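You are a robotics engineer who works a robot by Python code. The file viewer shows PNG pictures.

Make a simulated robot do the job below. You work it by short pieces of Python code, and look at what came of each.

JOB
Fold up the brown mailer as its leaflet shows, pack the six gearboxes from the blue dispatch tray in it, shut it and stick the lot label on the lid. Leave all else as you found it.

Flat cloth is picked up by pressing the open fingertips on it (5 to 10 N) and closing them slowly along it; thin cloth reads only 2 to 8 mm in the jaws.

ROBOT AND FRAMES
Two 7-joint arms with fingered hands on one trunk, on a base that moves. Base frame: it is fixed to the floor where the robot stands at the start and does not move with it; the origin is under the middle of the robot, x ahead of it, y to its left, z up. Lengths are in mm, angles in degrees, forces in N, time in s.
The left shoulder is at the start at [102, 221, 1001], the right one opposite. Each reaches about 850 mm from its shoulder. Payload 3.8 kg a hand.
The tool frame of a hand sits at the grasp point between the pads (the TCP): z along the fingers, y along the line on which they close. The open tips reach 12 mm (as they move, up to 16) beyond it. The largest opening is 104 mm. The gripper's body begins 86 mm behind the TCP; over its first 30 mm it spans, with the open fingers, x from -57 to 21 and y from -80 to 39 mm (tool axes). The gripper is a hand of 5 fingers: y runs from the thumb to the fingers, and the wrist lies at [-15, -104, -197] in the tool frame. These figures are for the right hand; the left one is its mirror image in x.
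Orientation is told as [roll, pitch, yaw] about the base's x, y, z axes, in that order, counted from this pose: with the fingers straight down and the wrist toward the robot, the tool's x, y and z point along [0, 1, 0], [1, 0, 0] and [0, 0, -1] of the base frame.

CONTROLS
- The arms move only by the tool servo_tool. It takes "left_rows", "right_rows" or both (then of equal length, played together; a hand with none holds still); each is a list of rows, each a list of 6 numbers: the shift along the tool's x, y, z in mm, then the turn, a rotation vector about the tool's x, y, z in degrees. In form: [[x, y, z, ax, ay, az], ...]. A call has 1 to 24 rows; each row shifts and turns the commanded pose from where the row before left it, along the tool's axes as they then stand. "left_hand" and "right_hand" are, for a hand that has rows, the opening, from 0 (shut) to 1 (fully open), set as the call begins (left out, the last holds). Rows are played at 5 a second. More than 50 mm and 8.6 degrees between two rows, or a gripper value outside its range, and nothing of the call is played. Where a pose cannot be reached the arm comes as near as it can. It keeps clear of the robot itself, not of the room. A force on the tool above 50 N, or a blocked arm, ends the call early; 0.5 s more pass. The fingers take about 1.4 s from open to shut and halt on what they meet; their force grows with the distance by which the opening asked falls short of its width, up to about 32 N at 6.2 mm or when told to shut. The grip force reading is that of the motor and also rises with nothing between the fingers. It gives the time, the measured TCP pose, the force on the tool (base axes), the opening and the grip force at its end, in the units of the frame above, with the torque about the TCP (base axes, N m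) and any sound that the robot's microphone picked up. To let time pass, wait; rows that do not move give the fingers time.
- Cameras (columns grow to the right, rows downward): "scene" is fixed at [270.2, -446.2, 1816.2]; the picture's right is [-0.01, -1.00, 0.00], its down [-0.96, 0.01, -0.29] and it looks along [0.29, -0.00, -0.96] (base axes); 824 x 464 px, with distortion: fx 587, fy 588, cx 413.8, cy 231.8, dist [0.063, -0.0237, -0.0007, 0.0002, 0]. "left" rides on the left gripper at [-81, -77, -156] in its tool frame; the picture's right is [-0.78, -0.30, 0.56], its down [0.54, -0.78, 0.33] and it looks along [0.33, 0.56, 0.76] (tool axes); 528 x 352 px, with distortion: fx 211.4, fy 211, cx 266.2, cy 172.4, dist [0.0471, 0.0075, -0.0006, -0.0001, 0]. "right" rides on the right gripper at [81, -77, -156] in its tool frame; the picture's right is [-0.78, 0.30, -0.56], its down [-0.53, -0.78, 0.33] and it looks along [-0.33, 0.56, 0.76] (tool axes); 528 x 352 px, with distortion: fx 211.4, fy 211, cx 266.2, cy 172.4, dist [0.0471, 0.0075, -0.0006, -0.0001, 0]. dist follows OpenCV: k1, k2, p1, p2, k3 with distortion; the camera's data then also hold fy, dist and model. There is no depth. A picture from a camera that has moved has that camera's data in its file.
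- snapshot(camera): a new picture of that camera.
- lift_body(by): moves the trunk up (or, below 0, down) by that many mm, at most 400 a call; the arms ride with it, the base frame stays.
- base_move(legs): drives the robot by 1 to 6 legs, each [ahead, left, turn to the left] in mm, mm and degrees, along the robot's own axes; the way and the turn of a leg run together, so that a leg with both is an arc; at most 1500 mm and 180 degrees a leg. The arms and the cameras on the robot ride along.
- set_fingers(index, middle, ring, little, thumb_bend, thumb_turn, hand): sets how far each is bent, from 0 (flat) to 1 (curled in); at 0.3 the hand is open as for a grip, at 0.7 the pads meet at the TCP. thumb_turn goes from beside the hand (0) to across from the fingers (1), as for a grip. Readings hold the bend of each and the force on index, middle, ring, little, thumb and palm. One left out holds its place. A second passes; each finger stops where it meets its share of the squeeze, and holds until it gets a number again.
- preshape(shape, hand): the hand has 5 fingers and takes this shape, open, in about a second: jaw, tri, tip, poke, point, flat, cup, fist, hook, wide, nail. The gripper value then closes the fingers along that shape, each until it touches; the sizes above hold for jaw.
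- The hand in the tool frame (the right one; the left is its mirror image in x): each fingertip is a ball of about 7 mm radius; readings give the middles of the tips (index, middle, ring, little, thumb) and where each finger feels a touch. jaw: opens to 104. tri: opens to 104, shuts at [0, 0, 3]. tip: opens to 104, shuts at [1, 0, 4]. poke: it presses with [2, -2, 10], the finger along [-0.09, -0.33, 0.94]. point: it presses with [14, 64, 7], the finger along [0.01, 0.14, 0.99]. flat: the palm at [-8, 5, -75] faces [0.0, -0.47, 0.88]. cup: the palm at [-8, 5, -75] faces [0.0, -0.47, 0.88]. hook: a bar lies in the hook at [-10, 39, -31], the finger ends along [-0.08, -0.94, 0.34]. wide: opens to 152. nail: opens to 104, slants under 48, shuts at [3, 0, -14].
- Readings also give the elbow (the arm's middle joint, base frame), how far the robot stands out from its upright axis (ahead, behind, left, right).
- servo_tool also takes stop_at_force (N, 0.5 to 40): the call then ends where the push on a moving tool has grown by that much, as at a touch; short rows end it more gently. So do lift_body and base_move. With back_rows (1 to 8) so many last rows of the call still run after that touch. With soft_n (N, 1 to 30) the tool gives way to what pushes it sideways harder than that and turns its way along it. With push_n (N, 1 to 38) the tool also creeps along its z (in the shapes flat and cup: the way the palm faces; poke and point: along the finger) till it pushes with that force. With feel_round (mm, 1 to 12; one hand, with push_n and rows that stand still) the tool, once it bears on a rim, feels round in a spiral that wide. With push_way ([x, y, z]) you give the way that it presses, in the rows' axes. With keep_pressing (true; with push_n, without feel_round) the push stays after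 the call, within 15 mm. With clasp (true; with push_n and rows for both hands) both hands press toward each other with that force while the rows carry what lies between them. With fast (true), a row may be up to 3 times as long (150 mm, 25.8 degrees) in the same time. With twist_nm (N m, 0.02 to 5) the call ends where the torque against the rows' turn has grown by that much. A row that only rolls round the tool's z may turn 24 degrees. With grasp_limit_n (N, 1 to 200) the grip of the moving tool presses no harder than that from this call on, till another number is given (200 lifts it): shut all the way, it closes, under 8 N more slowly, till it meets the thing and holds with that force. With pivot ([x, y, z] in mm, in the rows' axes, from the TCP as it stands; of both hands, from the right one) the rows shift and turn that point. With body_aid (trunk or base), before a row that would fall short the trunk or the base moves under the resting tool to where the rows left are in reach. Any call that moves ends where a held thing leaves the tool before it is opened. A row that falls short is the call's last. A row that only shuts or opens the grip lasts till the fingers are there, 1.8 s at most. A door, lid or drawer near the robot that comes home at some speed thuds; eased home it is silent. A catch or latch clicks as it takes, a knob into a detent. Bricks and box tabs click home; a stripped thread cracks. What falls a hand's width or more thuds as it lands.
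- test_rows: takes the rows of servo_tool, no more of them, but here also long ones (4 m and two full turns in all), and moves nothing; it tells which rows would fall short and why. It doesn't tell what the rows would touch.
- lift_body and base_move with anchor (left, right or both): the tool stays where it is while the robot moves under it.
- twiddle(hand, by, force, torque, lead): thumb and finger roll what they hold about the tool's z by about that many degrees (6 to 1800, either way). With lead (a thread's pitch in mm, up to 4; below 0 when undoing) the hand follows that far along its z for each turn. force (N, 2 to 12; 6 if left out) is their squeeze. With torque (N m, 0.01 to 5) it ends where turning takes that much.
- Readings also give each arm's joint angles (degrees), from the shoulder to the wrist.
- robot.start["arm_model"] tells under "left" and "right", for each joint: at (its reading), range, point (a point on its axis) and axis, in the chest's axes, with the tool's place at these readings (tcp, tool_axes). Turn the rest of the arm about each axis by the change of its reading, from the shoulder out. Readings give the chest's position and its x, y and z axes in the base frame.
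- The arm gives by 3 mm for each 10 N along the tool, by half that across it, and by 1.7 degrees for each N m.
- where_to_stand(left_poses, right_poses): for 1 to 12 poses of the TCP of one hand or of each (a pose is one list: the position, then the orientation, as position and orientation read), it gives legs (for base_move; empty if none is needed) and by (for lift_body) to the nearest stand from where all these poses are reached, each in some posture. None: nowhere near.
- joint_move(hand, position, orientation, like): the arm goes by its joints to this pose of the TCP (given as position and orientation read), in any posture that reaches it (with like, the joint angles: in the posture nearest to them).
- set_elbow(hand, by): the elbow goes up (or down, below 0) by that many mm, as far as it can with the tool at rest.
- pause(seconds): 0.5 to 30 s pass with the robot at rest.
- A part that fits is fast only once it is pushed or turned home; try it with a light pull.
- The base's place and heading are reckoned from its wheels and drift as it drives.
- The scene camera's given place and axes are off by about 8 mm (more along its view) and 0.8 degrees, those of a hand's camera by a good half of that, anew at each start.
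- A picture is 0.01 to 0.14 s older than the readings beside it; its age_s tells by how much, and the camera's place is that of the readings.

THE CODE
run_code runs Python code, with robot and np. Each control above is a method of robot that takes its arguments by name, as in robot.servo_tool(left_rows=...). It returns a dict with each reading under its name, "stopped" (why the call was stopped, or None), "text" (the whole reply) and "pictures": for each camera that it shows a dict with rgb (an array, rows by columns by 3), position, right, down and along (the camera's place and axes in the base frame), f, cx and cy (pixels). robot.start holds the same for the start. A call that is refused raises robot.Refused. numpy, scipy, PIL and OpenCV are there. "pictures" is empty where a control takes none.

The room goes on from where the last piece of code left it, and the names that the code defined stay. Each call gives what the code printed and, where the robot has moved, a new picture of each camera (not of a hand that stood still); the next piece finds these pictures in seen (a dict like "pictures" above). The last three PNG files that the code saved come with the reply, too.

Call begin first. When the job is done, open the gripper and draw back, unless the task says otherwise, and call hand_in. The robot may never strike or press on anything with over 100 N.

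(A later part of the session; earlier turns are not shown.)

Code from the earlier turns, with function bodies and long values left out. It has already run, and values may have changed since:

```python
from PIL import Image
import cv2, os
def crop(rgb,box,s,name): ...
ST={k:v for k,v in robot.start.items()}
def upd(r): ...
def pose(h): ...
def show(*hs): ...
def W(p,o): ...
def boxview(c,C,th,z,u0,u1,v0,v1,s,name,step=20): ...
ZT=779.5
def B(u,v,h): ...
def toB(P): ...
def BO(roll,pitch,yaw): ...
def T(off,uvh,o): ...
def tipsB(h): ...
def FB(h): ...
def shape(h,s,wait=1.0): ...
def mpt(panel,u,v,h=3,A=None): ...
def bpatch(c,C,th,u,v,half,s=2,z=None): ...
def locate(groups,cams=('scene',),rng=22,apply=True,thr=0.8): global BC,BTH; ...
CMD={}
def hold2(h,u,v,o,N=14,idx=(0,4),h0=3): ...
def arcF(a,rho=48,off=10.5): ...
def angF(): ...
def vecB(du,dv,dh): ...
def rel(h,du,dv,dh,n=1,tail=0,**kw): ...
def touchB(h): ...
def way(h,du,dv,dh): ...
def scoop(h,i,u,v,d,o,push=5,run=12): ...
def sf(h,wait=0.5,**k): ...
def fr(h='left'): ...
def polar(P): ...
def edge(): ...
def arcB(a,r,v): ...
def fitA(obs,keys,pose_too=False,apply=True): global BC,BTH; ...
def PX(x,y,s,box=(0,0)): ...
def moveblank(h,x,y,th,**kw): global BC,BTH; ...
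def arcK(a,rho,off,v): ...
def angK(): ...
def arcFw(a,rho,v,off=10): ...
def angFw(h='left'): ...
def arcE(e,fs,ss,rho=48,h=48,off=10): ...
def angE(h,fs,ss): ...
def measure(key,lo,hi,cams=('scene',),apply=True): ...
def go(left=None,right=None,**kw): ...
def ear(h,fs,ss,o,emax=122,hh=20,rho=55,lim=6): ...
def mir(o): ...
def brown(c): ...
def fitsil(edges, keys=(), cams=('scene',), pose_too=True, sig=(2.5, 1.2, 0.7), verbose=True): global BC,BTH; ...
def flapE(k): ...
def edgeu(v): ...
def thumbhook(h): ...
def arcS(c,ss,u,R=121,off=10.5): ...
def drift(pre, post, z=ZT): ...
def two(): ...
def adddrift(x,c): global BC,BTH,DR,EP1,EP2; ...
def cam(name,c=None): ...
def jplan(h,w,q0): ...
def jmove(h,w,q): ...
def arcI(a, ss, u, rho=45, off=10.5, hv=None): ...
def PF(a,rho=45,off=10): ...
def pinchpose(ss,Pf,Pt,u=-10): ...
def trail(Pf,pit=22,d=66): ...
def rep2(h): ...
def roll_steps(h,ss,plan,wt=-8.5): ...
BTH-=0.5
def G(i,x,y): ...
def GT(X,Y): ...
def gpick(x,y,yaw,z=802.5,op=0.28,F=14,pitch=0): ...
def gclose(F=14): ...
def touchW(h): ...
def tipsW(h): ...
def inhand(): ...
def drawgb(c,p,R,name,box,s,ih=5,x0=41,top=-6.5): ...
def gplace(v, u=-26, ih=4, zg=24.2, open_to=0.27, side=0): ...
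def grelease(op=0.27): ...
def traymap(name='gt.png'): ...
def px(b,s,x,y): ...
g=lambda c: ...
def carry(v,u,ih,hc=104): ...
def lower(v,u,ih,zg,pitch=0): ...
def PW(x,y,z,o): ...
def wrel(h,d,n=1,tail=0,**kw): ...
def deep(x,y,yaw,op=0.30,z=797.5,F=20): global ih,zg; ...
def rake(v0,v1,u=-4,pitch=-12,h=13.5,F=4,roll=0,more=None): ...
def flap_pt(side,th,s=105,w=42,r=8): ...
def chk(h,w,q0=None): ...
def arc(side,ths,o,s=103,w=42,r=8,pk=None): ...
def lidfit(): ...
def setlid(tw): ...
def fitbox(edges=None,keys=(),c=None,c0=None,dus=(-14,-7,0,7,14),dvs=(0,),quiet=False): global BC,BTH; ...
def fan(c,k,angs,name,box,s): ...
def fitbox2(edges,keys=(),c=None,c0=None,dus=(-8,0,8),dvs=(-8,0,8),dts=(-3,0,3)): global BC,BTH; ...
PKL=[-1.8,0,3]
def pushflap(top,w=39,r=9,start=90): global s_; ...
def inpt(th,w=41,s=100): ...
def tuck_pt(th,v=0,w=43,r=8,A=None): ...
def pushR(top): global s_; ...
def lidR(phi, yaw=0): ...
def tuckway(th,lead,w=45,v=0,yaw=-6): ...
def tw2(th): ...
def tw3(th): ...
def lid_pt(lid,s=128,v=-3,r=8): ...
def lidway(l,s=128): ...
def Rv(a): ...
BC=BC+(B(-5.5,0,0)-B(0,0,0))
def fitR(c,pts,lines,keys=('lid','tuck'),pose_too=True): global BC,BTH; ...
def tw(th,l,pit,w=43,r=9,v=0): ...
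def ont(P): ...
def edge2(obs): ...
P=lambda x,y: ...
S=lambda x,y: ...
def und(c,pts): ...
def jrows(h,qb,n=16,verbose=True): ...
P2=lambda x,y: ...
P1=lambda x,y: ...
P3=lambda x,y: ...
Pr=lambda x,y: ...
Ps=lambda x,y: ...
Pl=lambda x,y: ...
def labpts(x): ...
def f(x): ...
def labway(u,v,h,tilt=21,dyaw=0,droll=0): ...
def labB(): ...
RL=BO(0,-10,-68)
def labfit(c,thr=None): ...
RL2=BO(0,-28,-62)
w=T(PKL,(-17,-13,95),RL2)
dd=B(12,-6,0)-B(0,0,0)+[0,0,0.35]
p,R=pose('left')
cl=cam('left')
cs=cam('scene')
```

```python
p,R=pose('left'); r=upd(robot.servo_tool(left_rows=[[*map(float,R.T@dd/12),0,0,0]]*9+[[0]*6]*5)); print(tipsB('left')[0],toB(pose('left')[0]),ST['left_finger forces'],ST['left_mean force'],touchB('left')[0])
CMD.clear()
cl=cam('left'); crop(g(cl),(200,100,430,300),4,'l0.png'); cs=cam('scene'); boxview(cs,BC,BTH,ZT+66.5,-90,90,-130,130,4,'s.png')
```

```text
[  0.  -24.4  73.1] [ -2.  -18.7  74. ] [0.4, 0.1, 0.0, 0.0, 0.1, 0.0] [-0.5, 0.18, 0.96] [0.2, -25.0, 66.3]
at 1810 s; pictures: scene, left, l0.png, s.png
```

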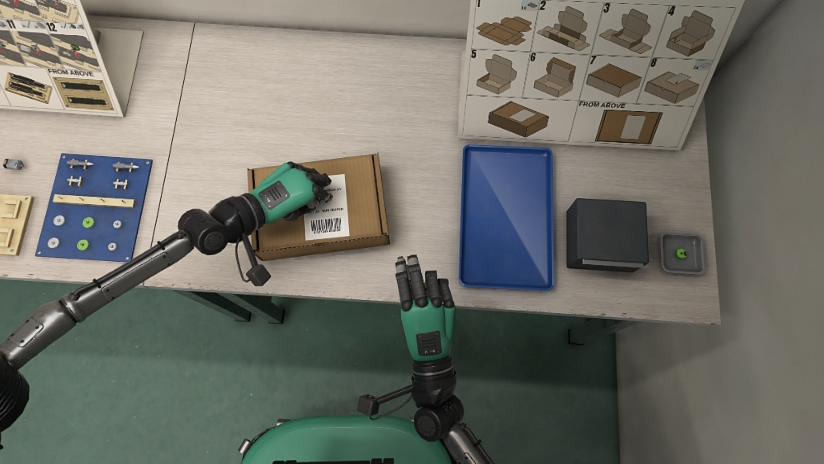

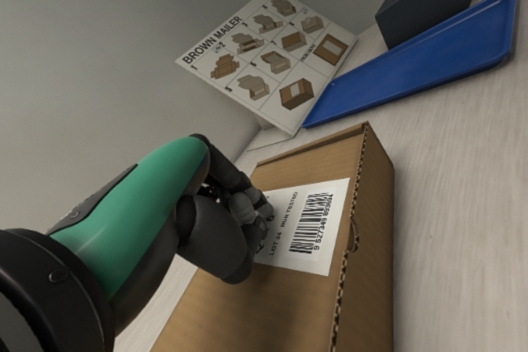

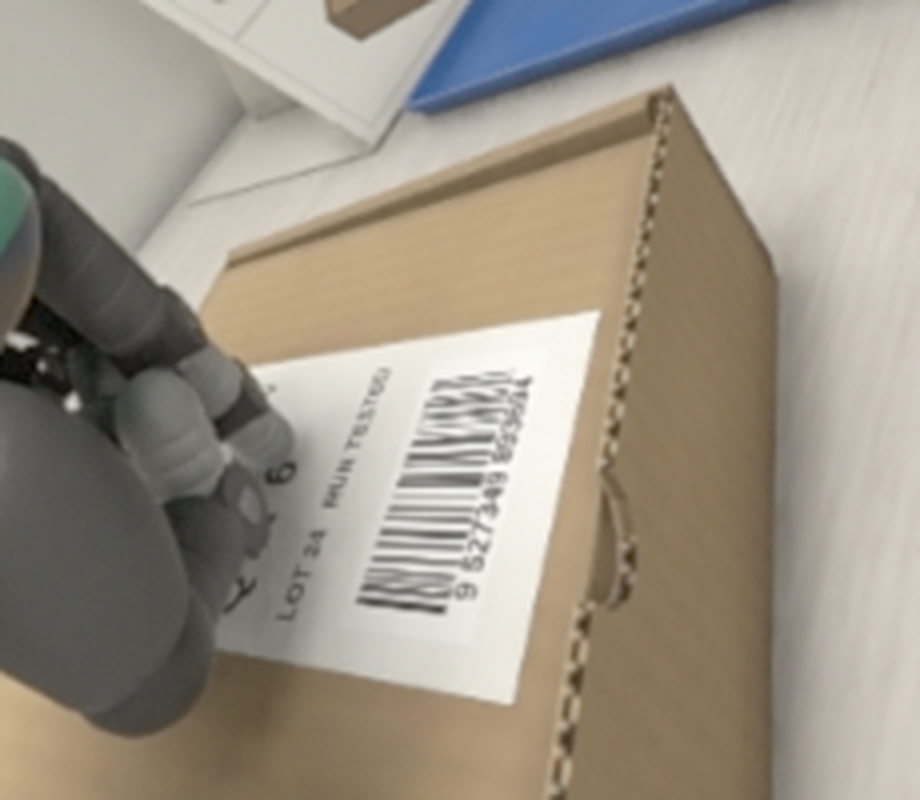

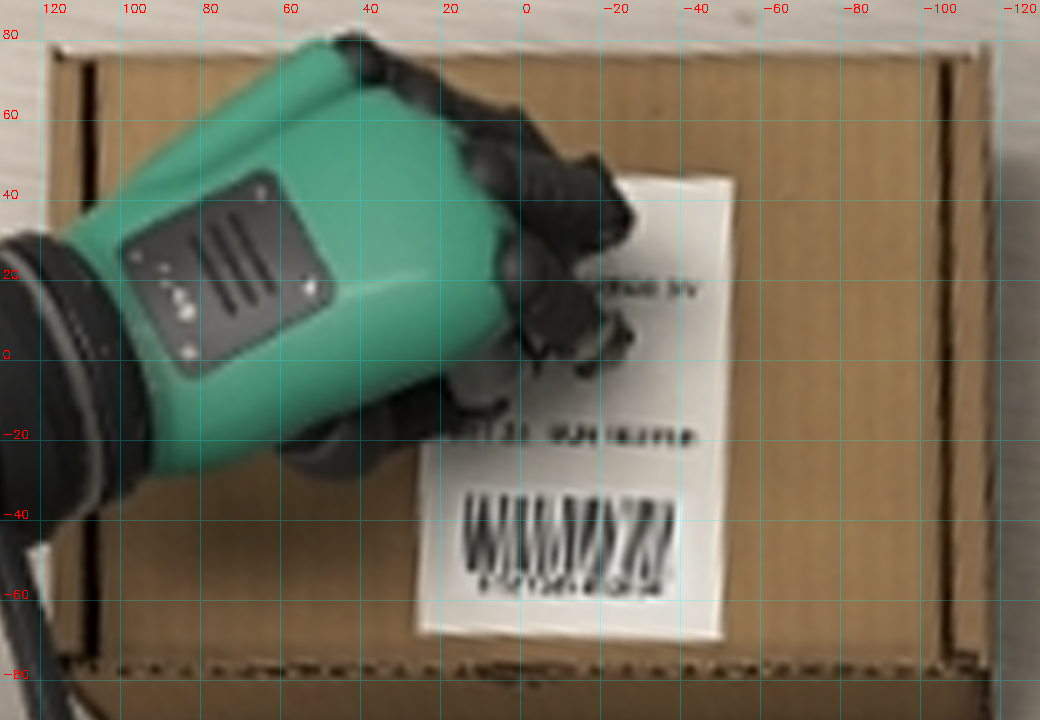

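```python
wrel('left',[0,0,20],n=4,tail=1)
RL3=BO(0,10,-75); w=T(PKL,(-17,40,90),RL3); chk('left',w)
go(left=w,step=12,astep=4,tail=2,stop_at_force=4); show('left')
go(left=T(PKL,(-17,40,79),RL3),step=4,tail=2,stop_at_force=2)
for i in range(10):
    p,R=pose('left'); r=upd(robot.servo_tool(left_rows=[[*map(float,R.T@[0,0,-0.8]),0,0,0],[0]*6,[0]*6])); print(tipsB('left')[0],ST['left_finger forces'],touchB('left')[0])
    if ST['left_finger forces'][0]>0.4: break
CMD.clear()
cl=cam('left'); crop(g(cl),(220,150,370,280),6,'l0.png')
```

```text
left [  91.   21. -101.   66.  105.  -52.  -29.] 0.0 0.0 elbow [ 344.1   37.4 1159.4]
left p [ 601.7 -236.8  873.7] o [  0.    9.8 -68.6] F [0.1 0.3 0.4] w 0.0 ff [0.0, 0.0, 0.0, 0.0, 0.0, 0.0] q [92, 22, -102, 66, 106, -52, -30]
[-16.7  40.   78.8] [0.1, 0.1, 0.0, 0.0, 0.0, 0.1] [-16.0, 39.8, 71.6]
[-15.6  39.2  77.3] [0.0, 0.0, 0.0, 0.0, 0.0, 0.0] [-14.9, 38.9, 70.1]
[-15.5  39.2  77. ] [0.0, 0.0, 0.0, 0.0, 0.0, 0.1] [-14.8, 38.9, 69.8]
[-16.3  39.2  76.3] [0.0, 0.1, 0.1, 0.0, 0.0, 0.0] [-15.6, 39.0, 69.1]
[-15.8  39.7  75.6] [0.0, 0.0, 0.0, 0.0, 0.1, 0.0] [-15.1, 39.5, 68.4]
[-16.4  38.9  74.8] [0.0, 0.1, 0.1, 0.0, 0.0, 0.0] [-15.7, 38.6, 67.6]
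[-17.2  38.5  73.8] [1.7, 0.1, 0.0, 0.0, 0.1, 0.0] [-18.5, 36.5, 66.1]
at 1821 s; pictures: scene, left, l0.png
```

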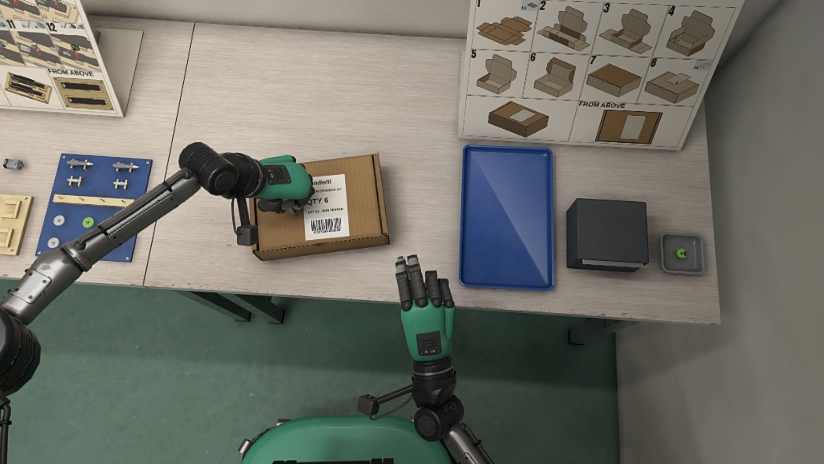

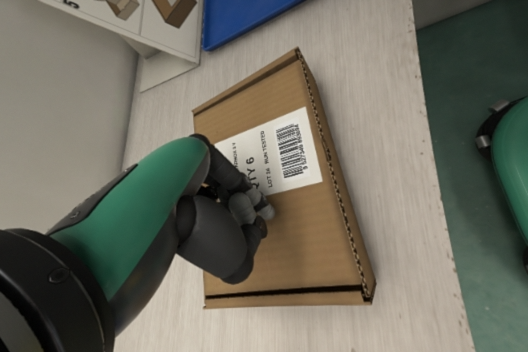

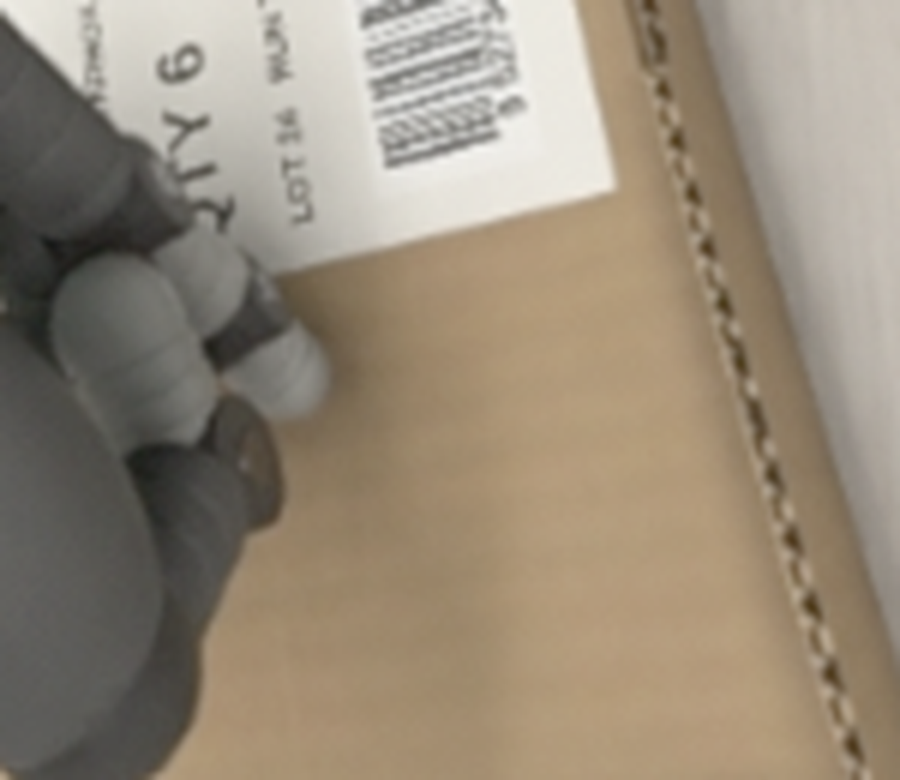

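```python
dv=B(0,-1,0)-B(0,0,0)
for k in range(6):
    p,R=pose('left'); r=upd(robot.servo_tool(left_rows=[[*map(float,R.T@dv),0,0,0]]*3+[[0]*6]*3)); print(tipsB('left')[0],ST['left_finger forces'][0],touchB('left')[0],ST['left_mean force'])
CMD.clear()
cl=cam('left'); crop(g(cl),(220,130,370,260),6,'l0.png'); cs=cam('scene'); boxview(cs,BC,BTH,ZT+66.5,-90,90,-130,130,4,'s.png')
```

```text
[-18.6  38.5  74.6] 0.6 [-20.0, 36.2, 65.7] [0.15, 0.05, -0.04]
[-15.9  32.6  75. ] 0.7 [-18.8, 30.4, 66.1] [0.12, 0.0, 0.53]
[-17.   32.2  73.5] 0.0 [-20.0, 30.0, 64.6] [0.5, 0.24, -0.07]
[-19.3  29.7  76.9] 0.0 [-19.6, 25.5, 66.6] [-0.12, 0.23, -0.01]
[-20.6  27.   76.2] 0.0 [-20.9, 22.9, 65.9] [-0.32, -0.17, -0.08]
[-19.1  23.3  74.7] 0.0 [-19.3, 19.2, 64.4] [-0.06, 0.1, 0.29]
at 1829 s; pictures: scene, left, l0.png, s.png
```

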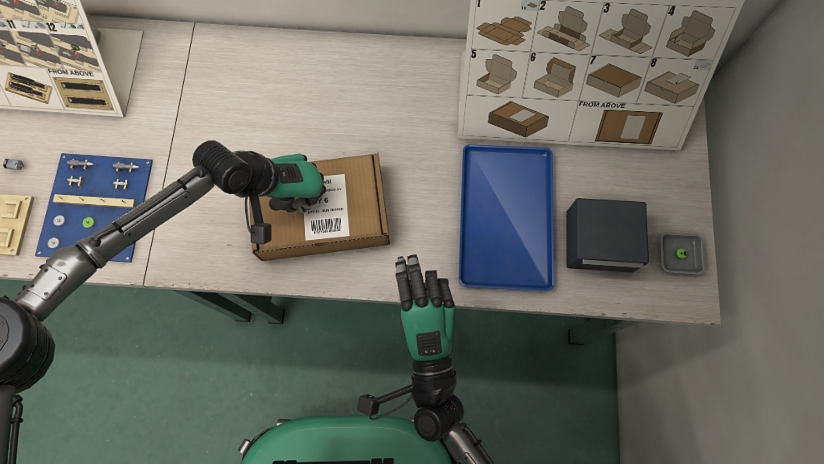

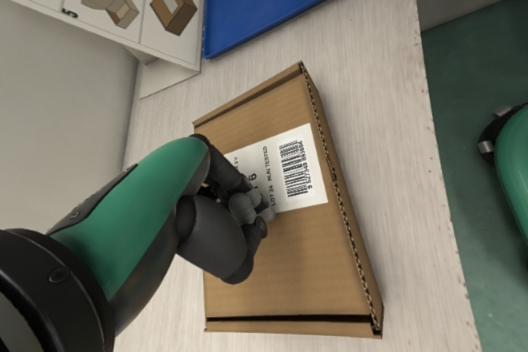

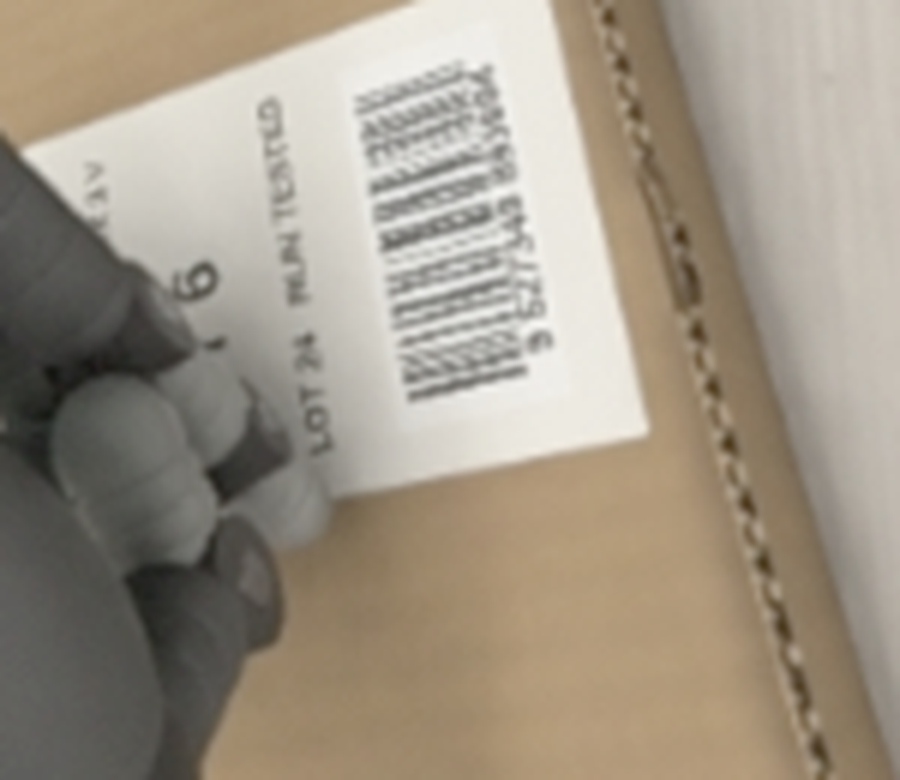

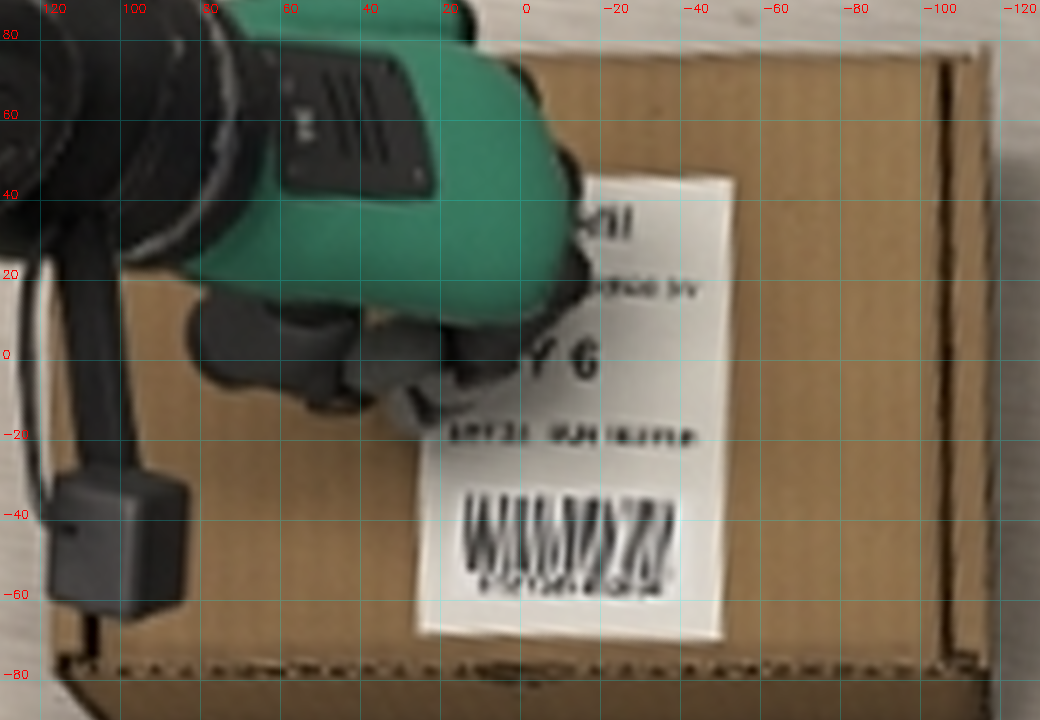

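```python
p,R=pose('left'); upd(robot.servo_tool(left_rows=[[*map(float,R.T@(np.array([0,0,1.])))  ,0,0,0]]*3+[[*map(float,R.T@(-3*dv)),0,0,0]]*4+[[*map(float,R.T@(np.array([0,0,-1.]))),0,0,0]]*5+[[0]*6]*3)); print(tipsB('left')[0],ST['left_finger forces'][0],touchB('left')[0],ST['left_mean force'])
for k in range(7):
    dz=-0.6 if ST['left_finger forces'][0]<1.2 else (0.4 if ST['left_finger forces'][0]>3 else 0)
    p,R=pose('left'); r=upd(robot.servo_tool(left_rows=[[*map(float,R.T@(dv*0.85+[0,0,dz/3])),0,0,0]]*3+[[0]*6]*3)); print(tipsB('left')[0],ST['left_finger forces'][0],touchB('left')[0],ST['left_mean force'])
CMD.clear()
cl=cam('left'); crop(g(cl),(220,130,370,260),6,'l0.png'); cs=cam('scene'); boxview(cs,BC,BTH,ZT+66.5,-90,90,-130,130,4,'s.png')
```

```text
[-18.   34.6  73.5] 2.3 [-19.8, 31.1, 65.4] [-0.32, -0.2, 1.0]
[-17.7  31.8  74.2] 2.9 [-20.2, 28.9, 65.1] [-0.32, 1.15, 4.0]
[-16.8  29.8  73.8] 4.6 [-19.1, 27.7, 65.2] [0.17, 1.62, 4.01]
[-17.5  25.5  74.2] 4.3 [-19.3, 23.6, 65.7] [-0.58, 1.88, 4.52]
[-16.7  24.   74. ] 3.3 [-18.5, 22.1, 66.9] [0.27, 1.95, 3.1]
[-16.7  20.4  75.1] 2.3 [-20.1, 18.7, 66.9] [0.33, 0.33, 2.28]
[-19.   19.4  74.4] 1.1 [-21.2, 17.1, 66.4] [0.24, -0.04, 0.5]
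[-16.4  16.4  74.9] 3.9 [-19.4, 13.2, 66.2] [-0.19, 1.09, 3.04]
at 1843 s; pictures: scene, left, l0.png, s.png
```

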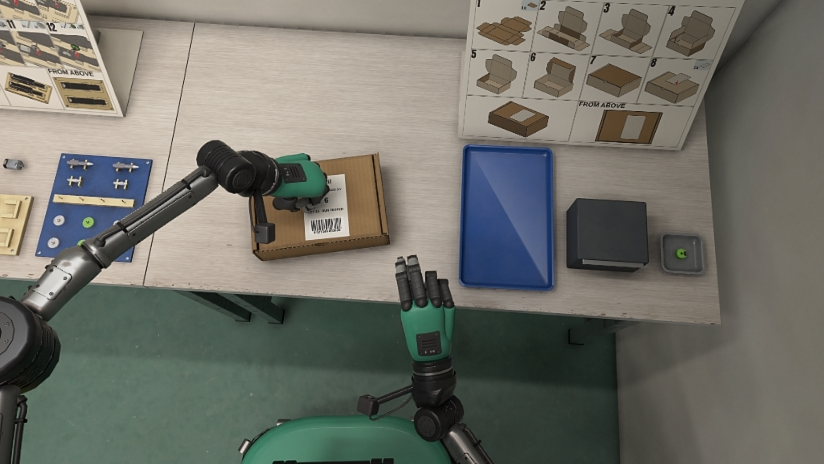

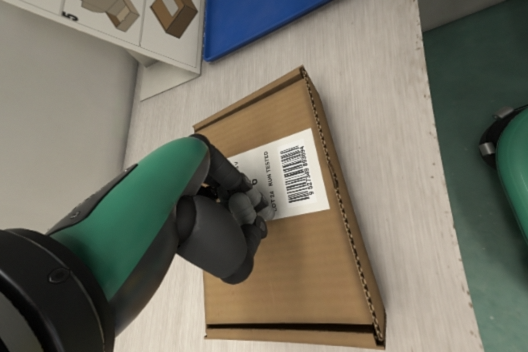

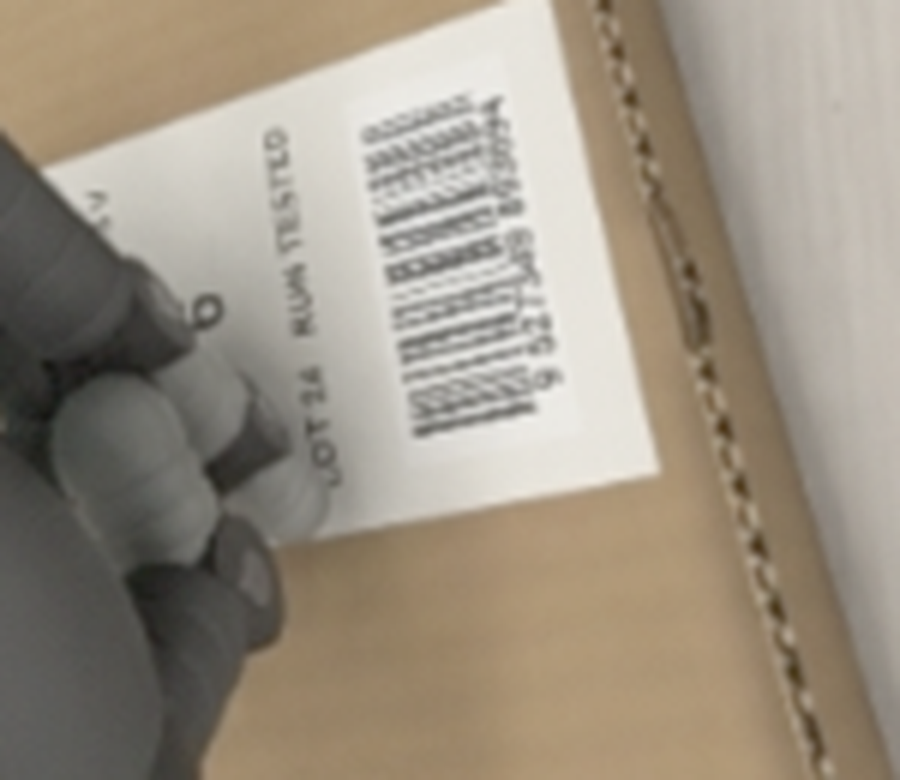

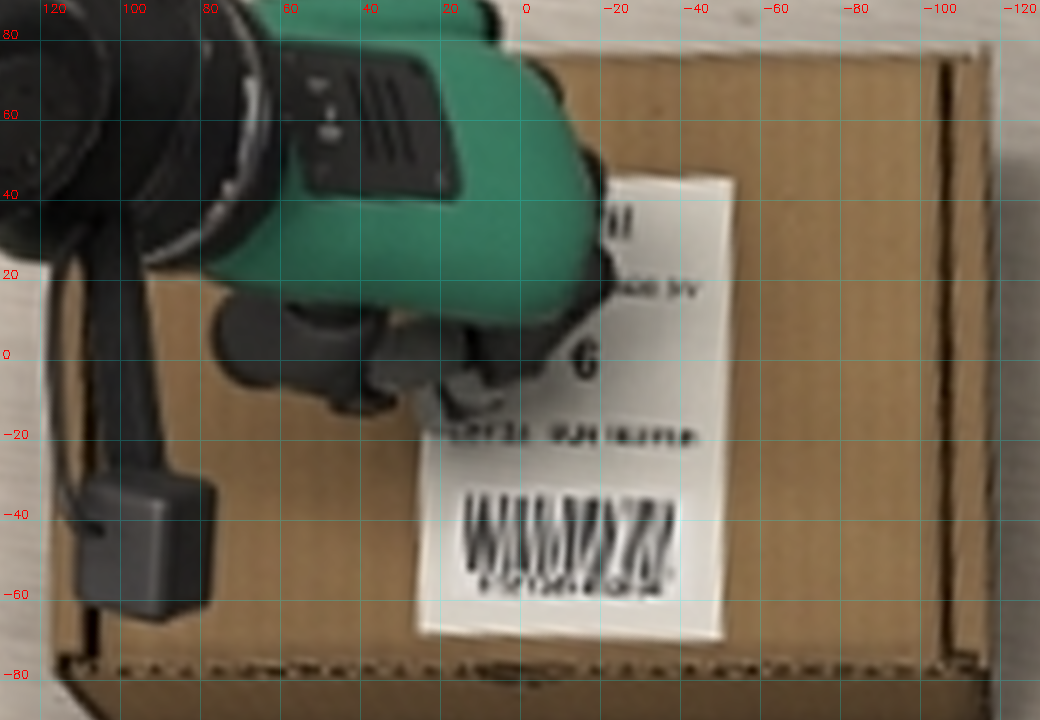

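```python
wrel('left',[0,0,15],n=3,tail=1)
RL4=BO(0,-18,-70)
for u,v in ((-15,-14),(28,-14),(28,10),(28,-38),(-15,-38),(-57,-38),(-57,-14),(-57,10),(-15,10)):
    go(left=T(PKL,(u,v,86),RL4),step=14,astep=5,stop_at_force=5)
    go(left=T(PKL,(u,v,72),RL4),step=4,stop_at_force=2)
    wrel('left',[0,0,0],n=10,push_n=8); print((u,v),tipsB('left')[0],ST['left_finger forces'],FB('left'),ST['stopped'])
    wrel('left',[0,0,14],n=3)
go(left=T(PKL,(10,160,170),BO(0,-10,-70)),step=25,tail=2)
cs=cam('scene'); cl=cam('left'); labfit(cs); boxview(cs,BC,BTH,ZT+66.5,-90,90,-130,130,4,'s.png'); crop(g(cl),(230,20,480,260),4,'l.png')
```

```text
(-15, -14) [-14.3 -12.9  73. ] [8.3, 0.0, 0.1, 0.1, 0.0, 0.0] [-2.   0.5  7.9] None
STOPPED: stopped in row 4 (left hand): the force on the tool changed by as much as was asked; the commanded pose now lies on the row's line, as far along as the tool got
(28, -14) [ 26.7 -16.1  71.2] [6.6, 0.0, 0.0, 0.0, 0.0, 0.0] [-1.1  2.9  6.8] None
STOPPED: stopped in row 4 (left hand): the force on the tool changed by as much as was asked; the commanded pose now lies on the row's line, as far along as the tool got
(28, 10) [28.5  8.3 73.7] [8.0, 0.0, 0.0, 0.0, 0.1, 0.1] [0.3 0.4 7.9] None
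STOPPED: stopped in row 4 (left hand): the force on the tool changed by as much as was asked; the commanded pose now lies on the row's line, as far along as the tool got
(28, -38) [ 29.5 -37.9  72.7] [8.2, 0.1, 0.0, 0.1, 0.0, 0.0] [-0.6  1.   8.1] None
STOPPED: stopped in row 4 (left hand): the force on the tool changed by as much as was asked; the commanded pose now lies on the row's line, as far along as the tool got
(-15, -38) [-16.9 -36.9  70.5] [7.2, 0.0, 0.1, 0.0, 0.0, 0.1] [0.  0.2 7.1] None
(-57, -38) [-57.2 -39.3  71.2] [9.4, 0.0, 0.0, 0.1, 0.1, 0.0] [-0.6  1.7 10. ] None
(-57, -14) [-58.7 -15.9  71.2] [8.3, 0.0, 0.0, 0.0, 0.1, 0.0] [0.3 0.8 7.9] None
(-57, 10) [-60.1  10.3  70.6] [6.3, 0.0, 0.1, 0.0, 0.1, 0.1] [ 1.7 -1.3  6.5] None
(-15, 10) [-14.8  10.5  72.3] [8.7, 0.0, 0.1, 0.0, 0.1, 0.0] [-2.1  1.1  9.1] None
label centre u -11.4 v -13.6 size 117.1 x 78.2 yaw -1.4
at 1907 s; pictures: scene, left, s.png, l.png
```

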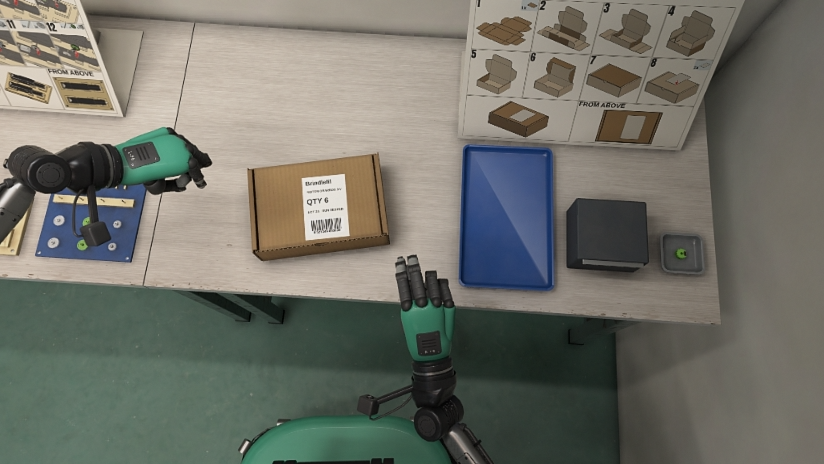

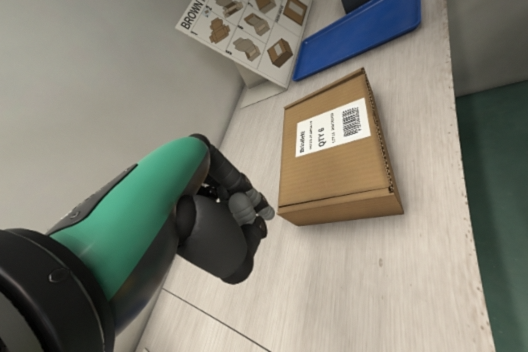

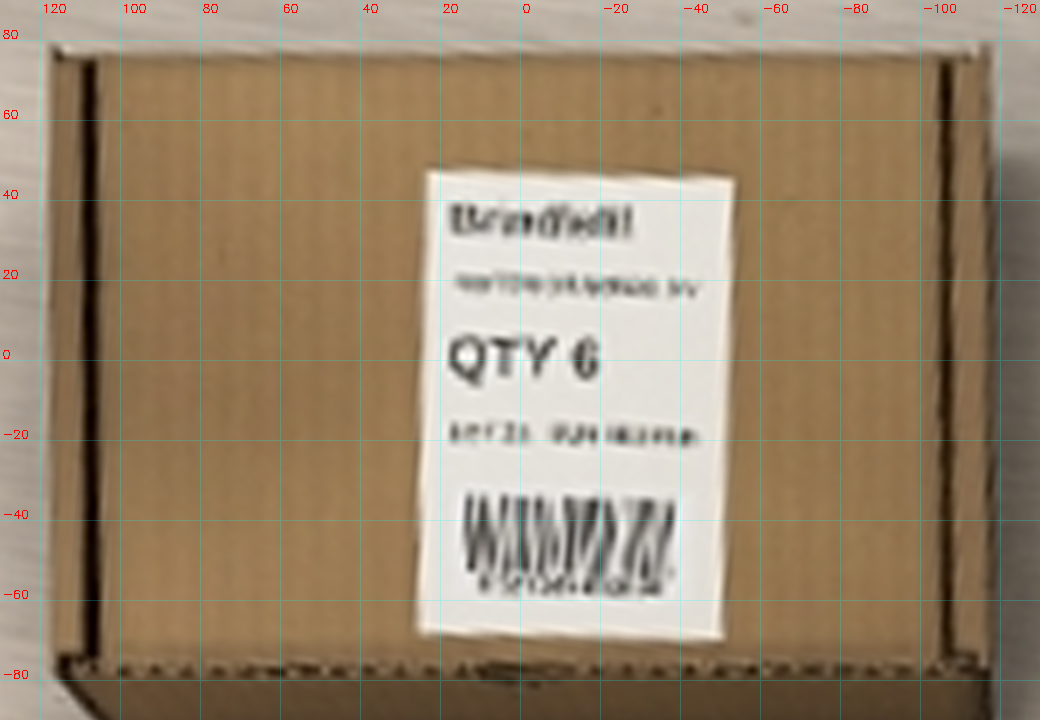

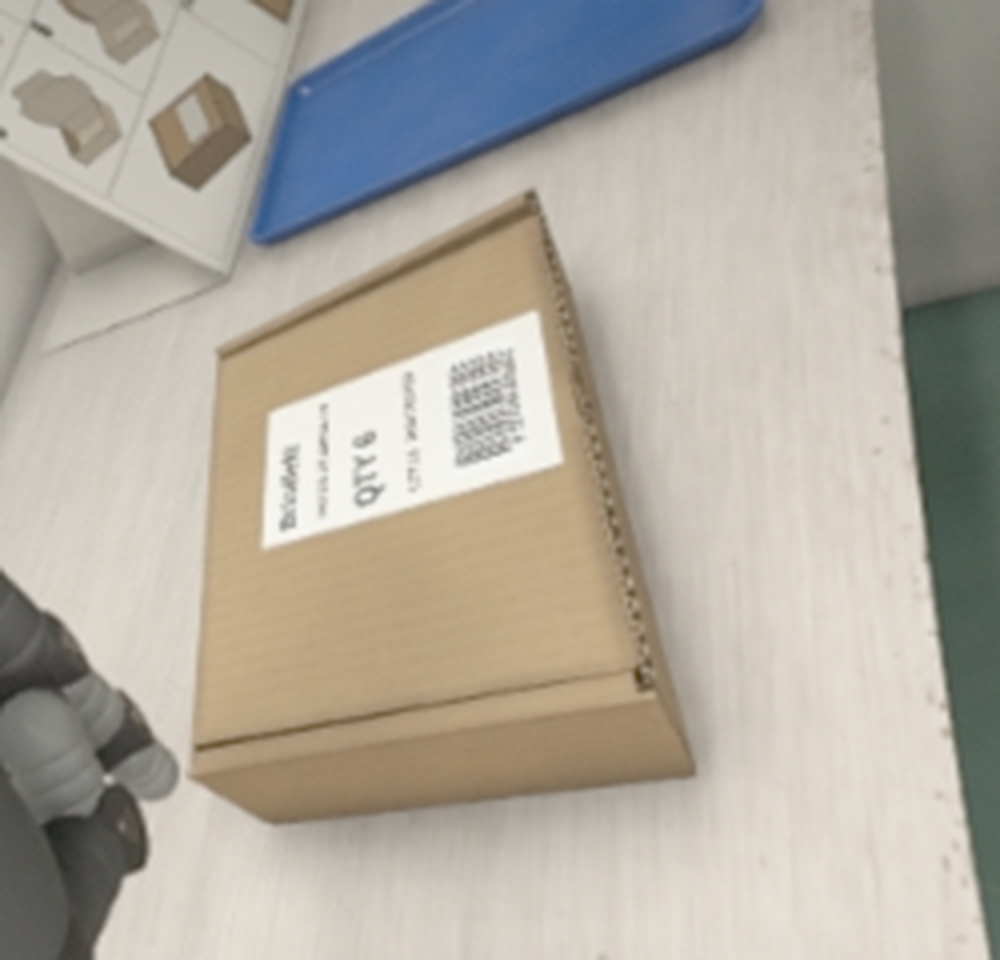

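```python
p,R=pose('right'); go(right=(np.array([430,-470,1010.]),R),step=25)
go(left=W([500,30,1030],[0,-10,-50]),step=30)
shape('right','jaw',0.5); shape('left','jaw',0.5)
upd(robot.servo_tool(left_rows=[[0]*6]*6,right_rows=[[0]*6]*6,left_hand=1.0,right_hand=1.0,grasp_limit_n=200)); CMD.clear()
upd(robot.pause(seconds=20)); show('left'); show('right')
cs=cam('scene'); labfit(cs)
s0=robot.start['pictures']['scene']['rgb']
Image.fromarray(np.vstack([s0,cs['rgb']])).resize((1236,1392),Image.LANCZOS).save('cmp.png')
crop(g(cs),(230,130,420,280),5,'s.png'); cl=cam('left'); crop(g(cl),(250,20,450,190),5,'l.png')
```

```text
right jaw [[6.1, 59.4, 3.0], [-11.0, 59.0, 4.2], [-26.6, 58.9, -0.5], [-43.6, 56.7, -19.1], [0.6, -59.9, 0.6]]
left jaw [[-6.2, 58.4, 2.4], [10.4, 59.5, 3.8], [27.4, 59.7, 0.4], [43.6, 56.3, -18.2], [-0.5, -60.6, 1.7]]
left p [ 501.5   30.9 1032.3] o [ -0.1  -9.8 -50.1] F [-0.3  0.4  0.6] w 104.0 ff [0.1, 0.0, 0.0, 0.0, 0.0, 0.0] q [81, 86, -71, 109, 114, -54, -34]
right p [ 431.1 -470.1 1009.8] o [  3.3 -72.3   3.8] F [ 0.3  0.6 -0.7] w 95.6 ff [0.0, 0.1, 0.0, 0.1, 0.0, 0.0] q [-36, 46, -5, 140, 80, 36, -54]
label centre u -11.4 v -13.6 size 117.1 x 78.2 yaw -1.5
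at 1938 s; pictures: scene, right, left, cmp.png, s.png, l.png
```

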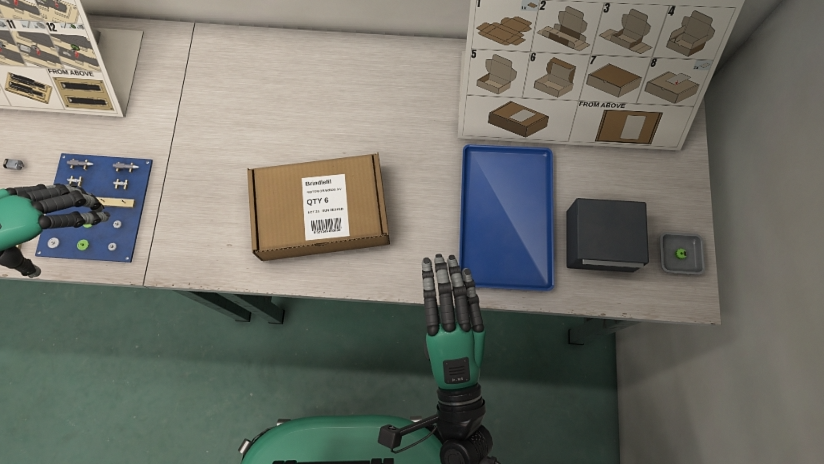

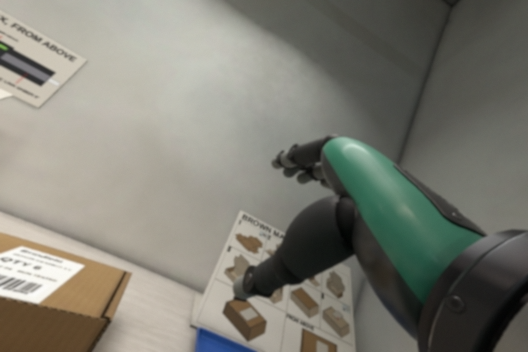

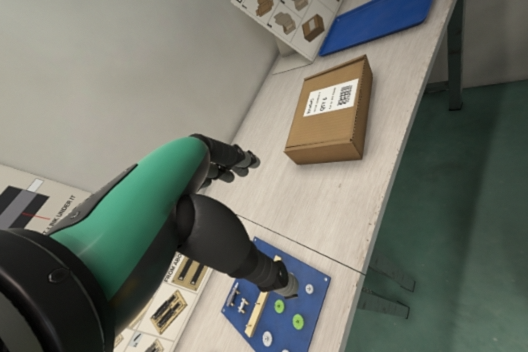

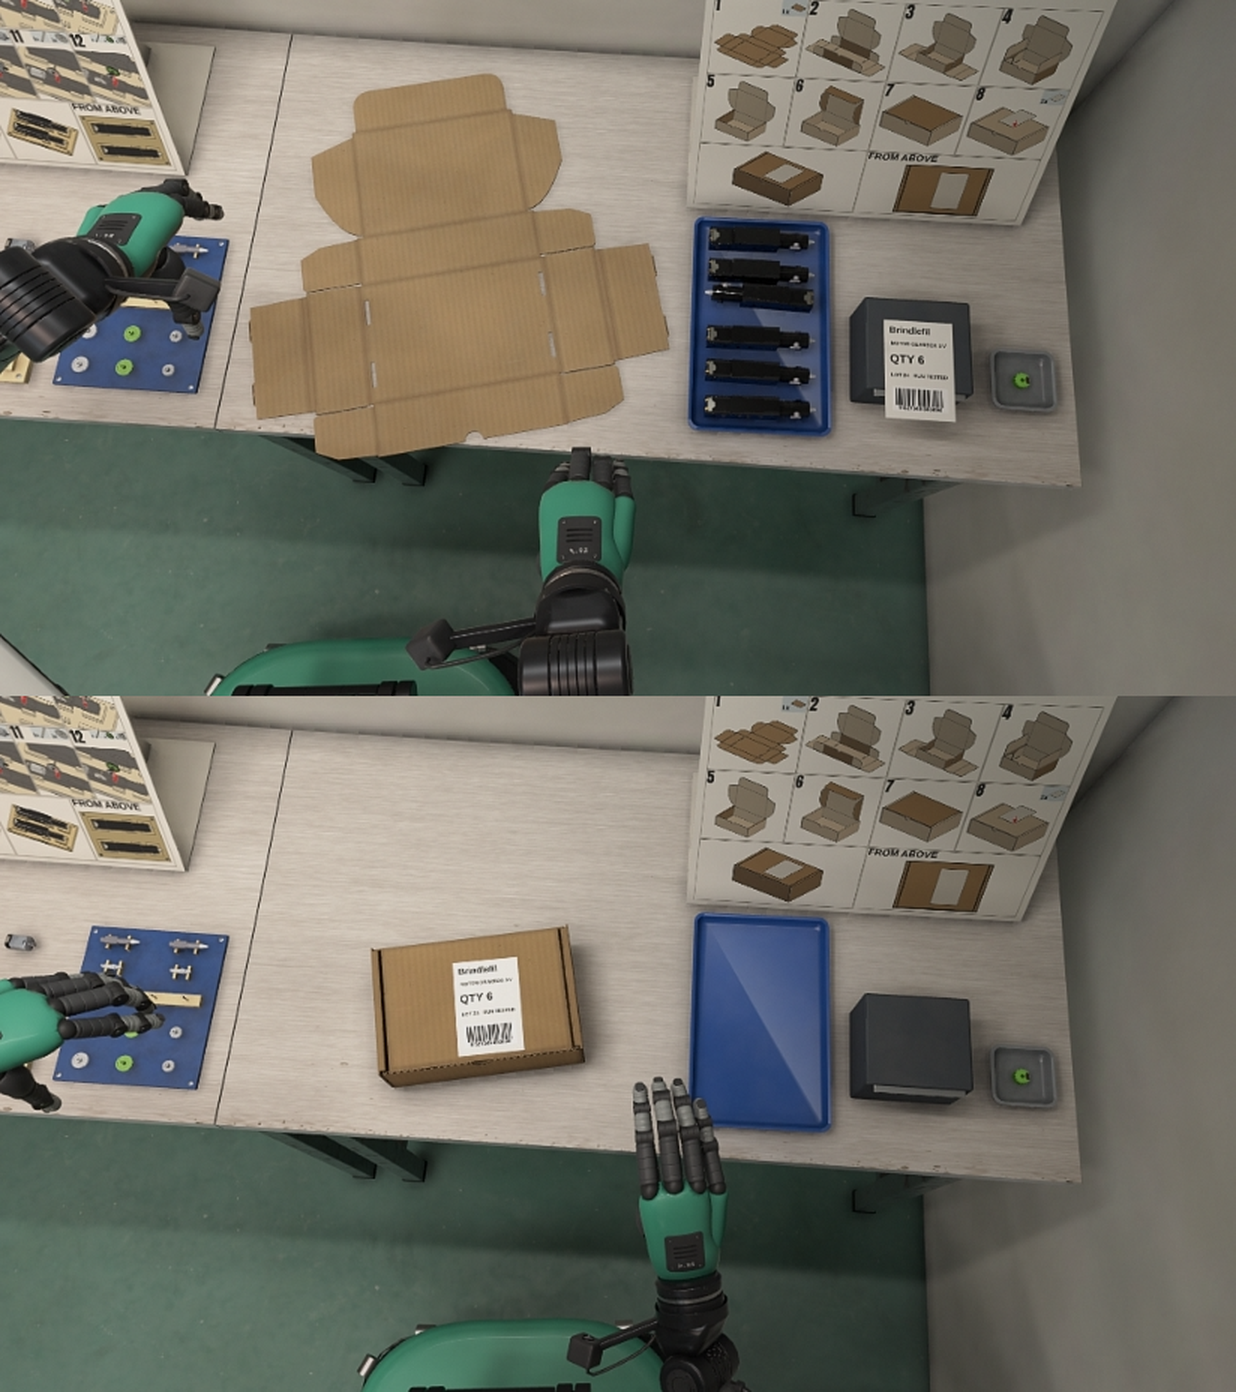

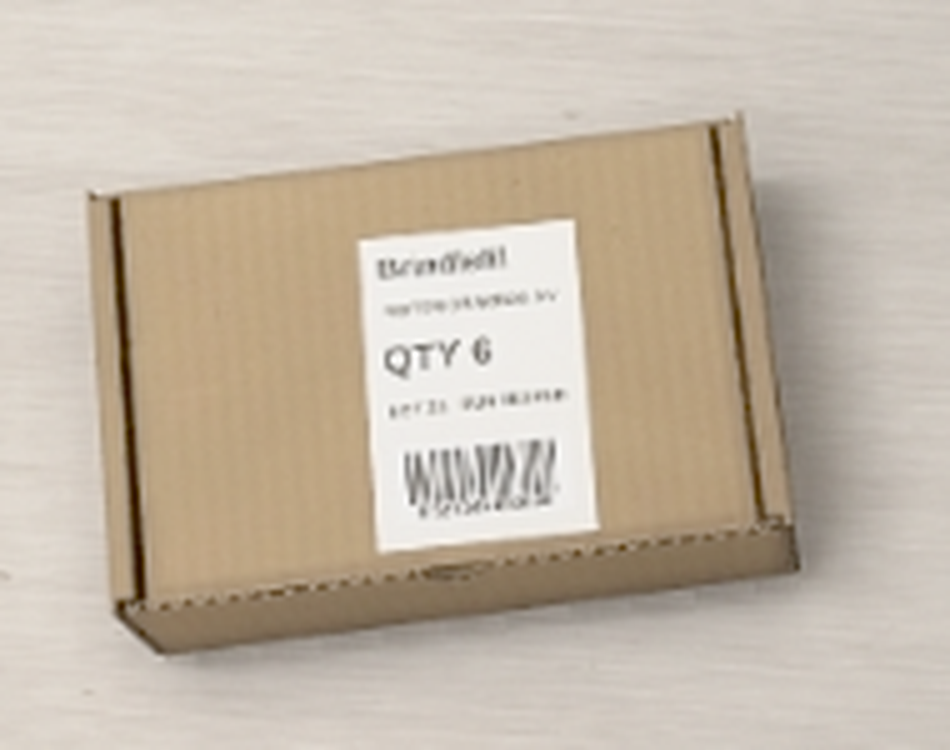

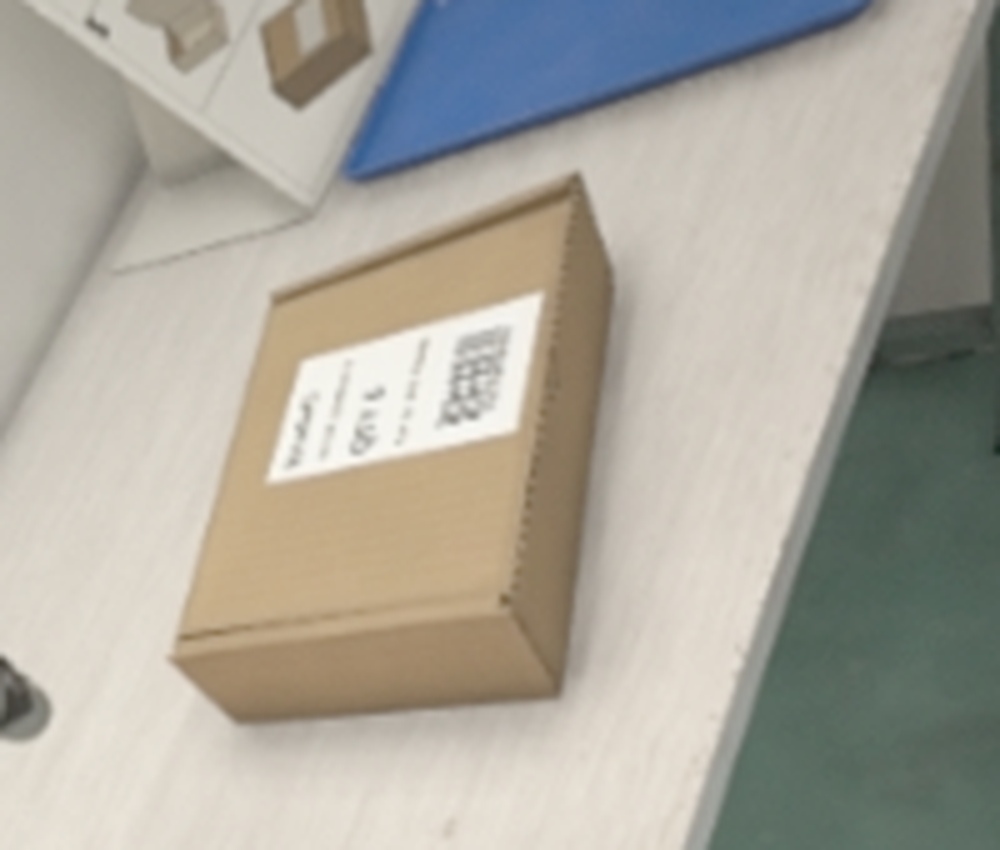

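Request:
hand_in()

```text
Handed in.
```

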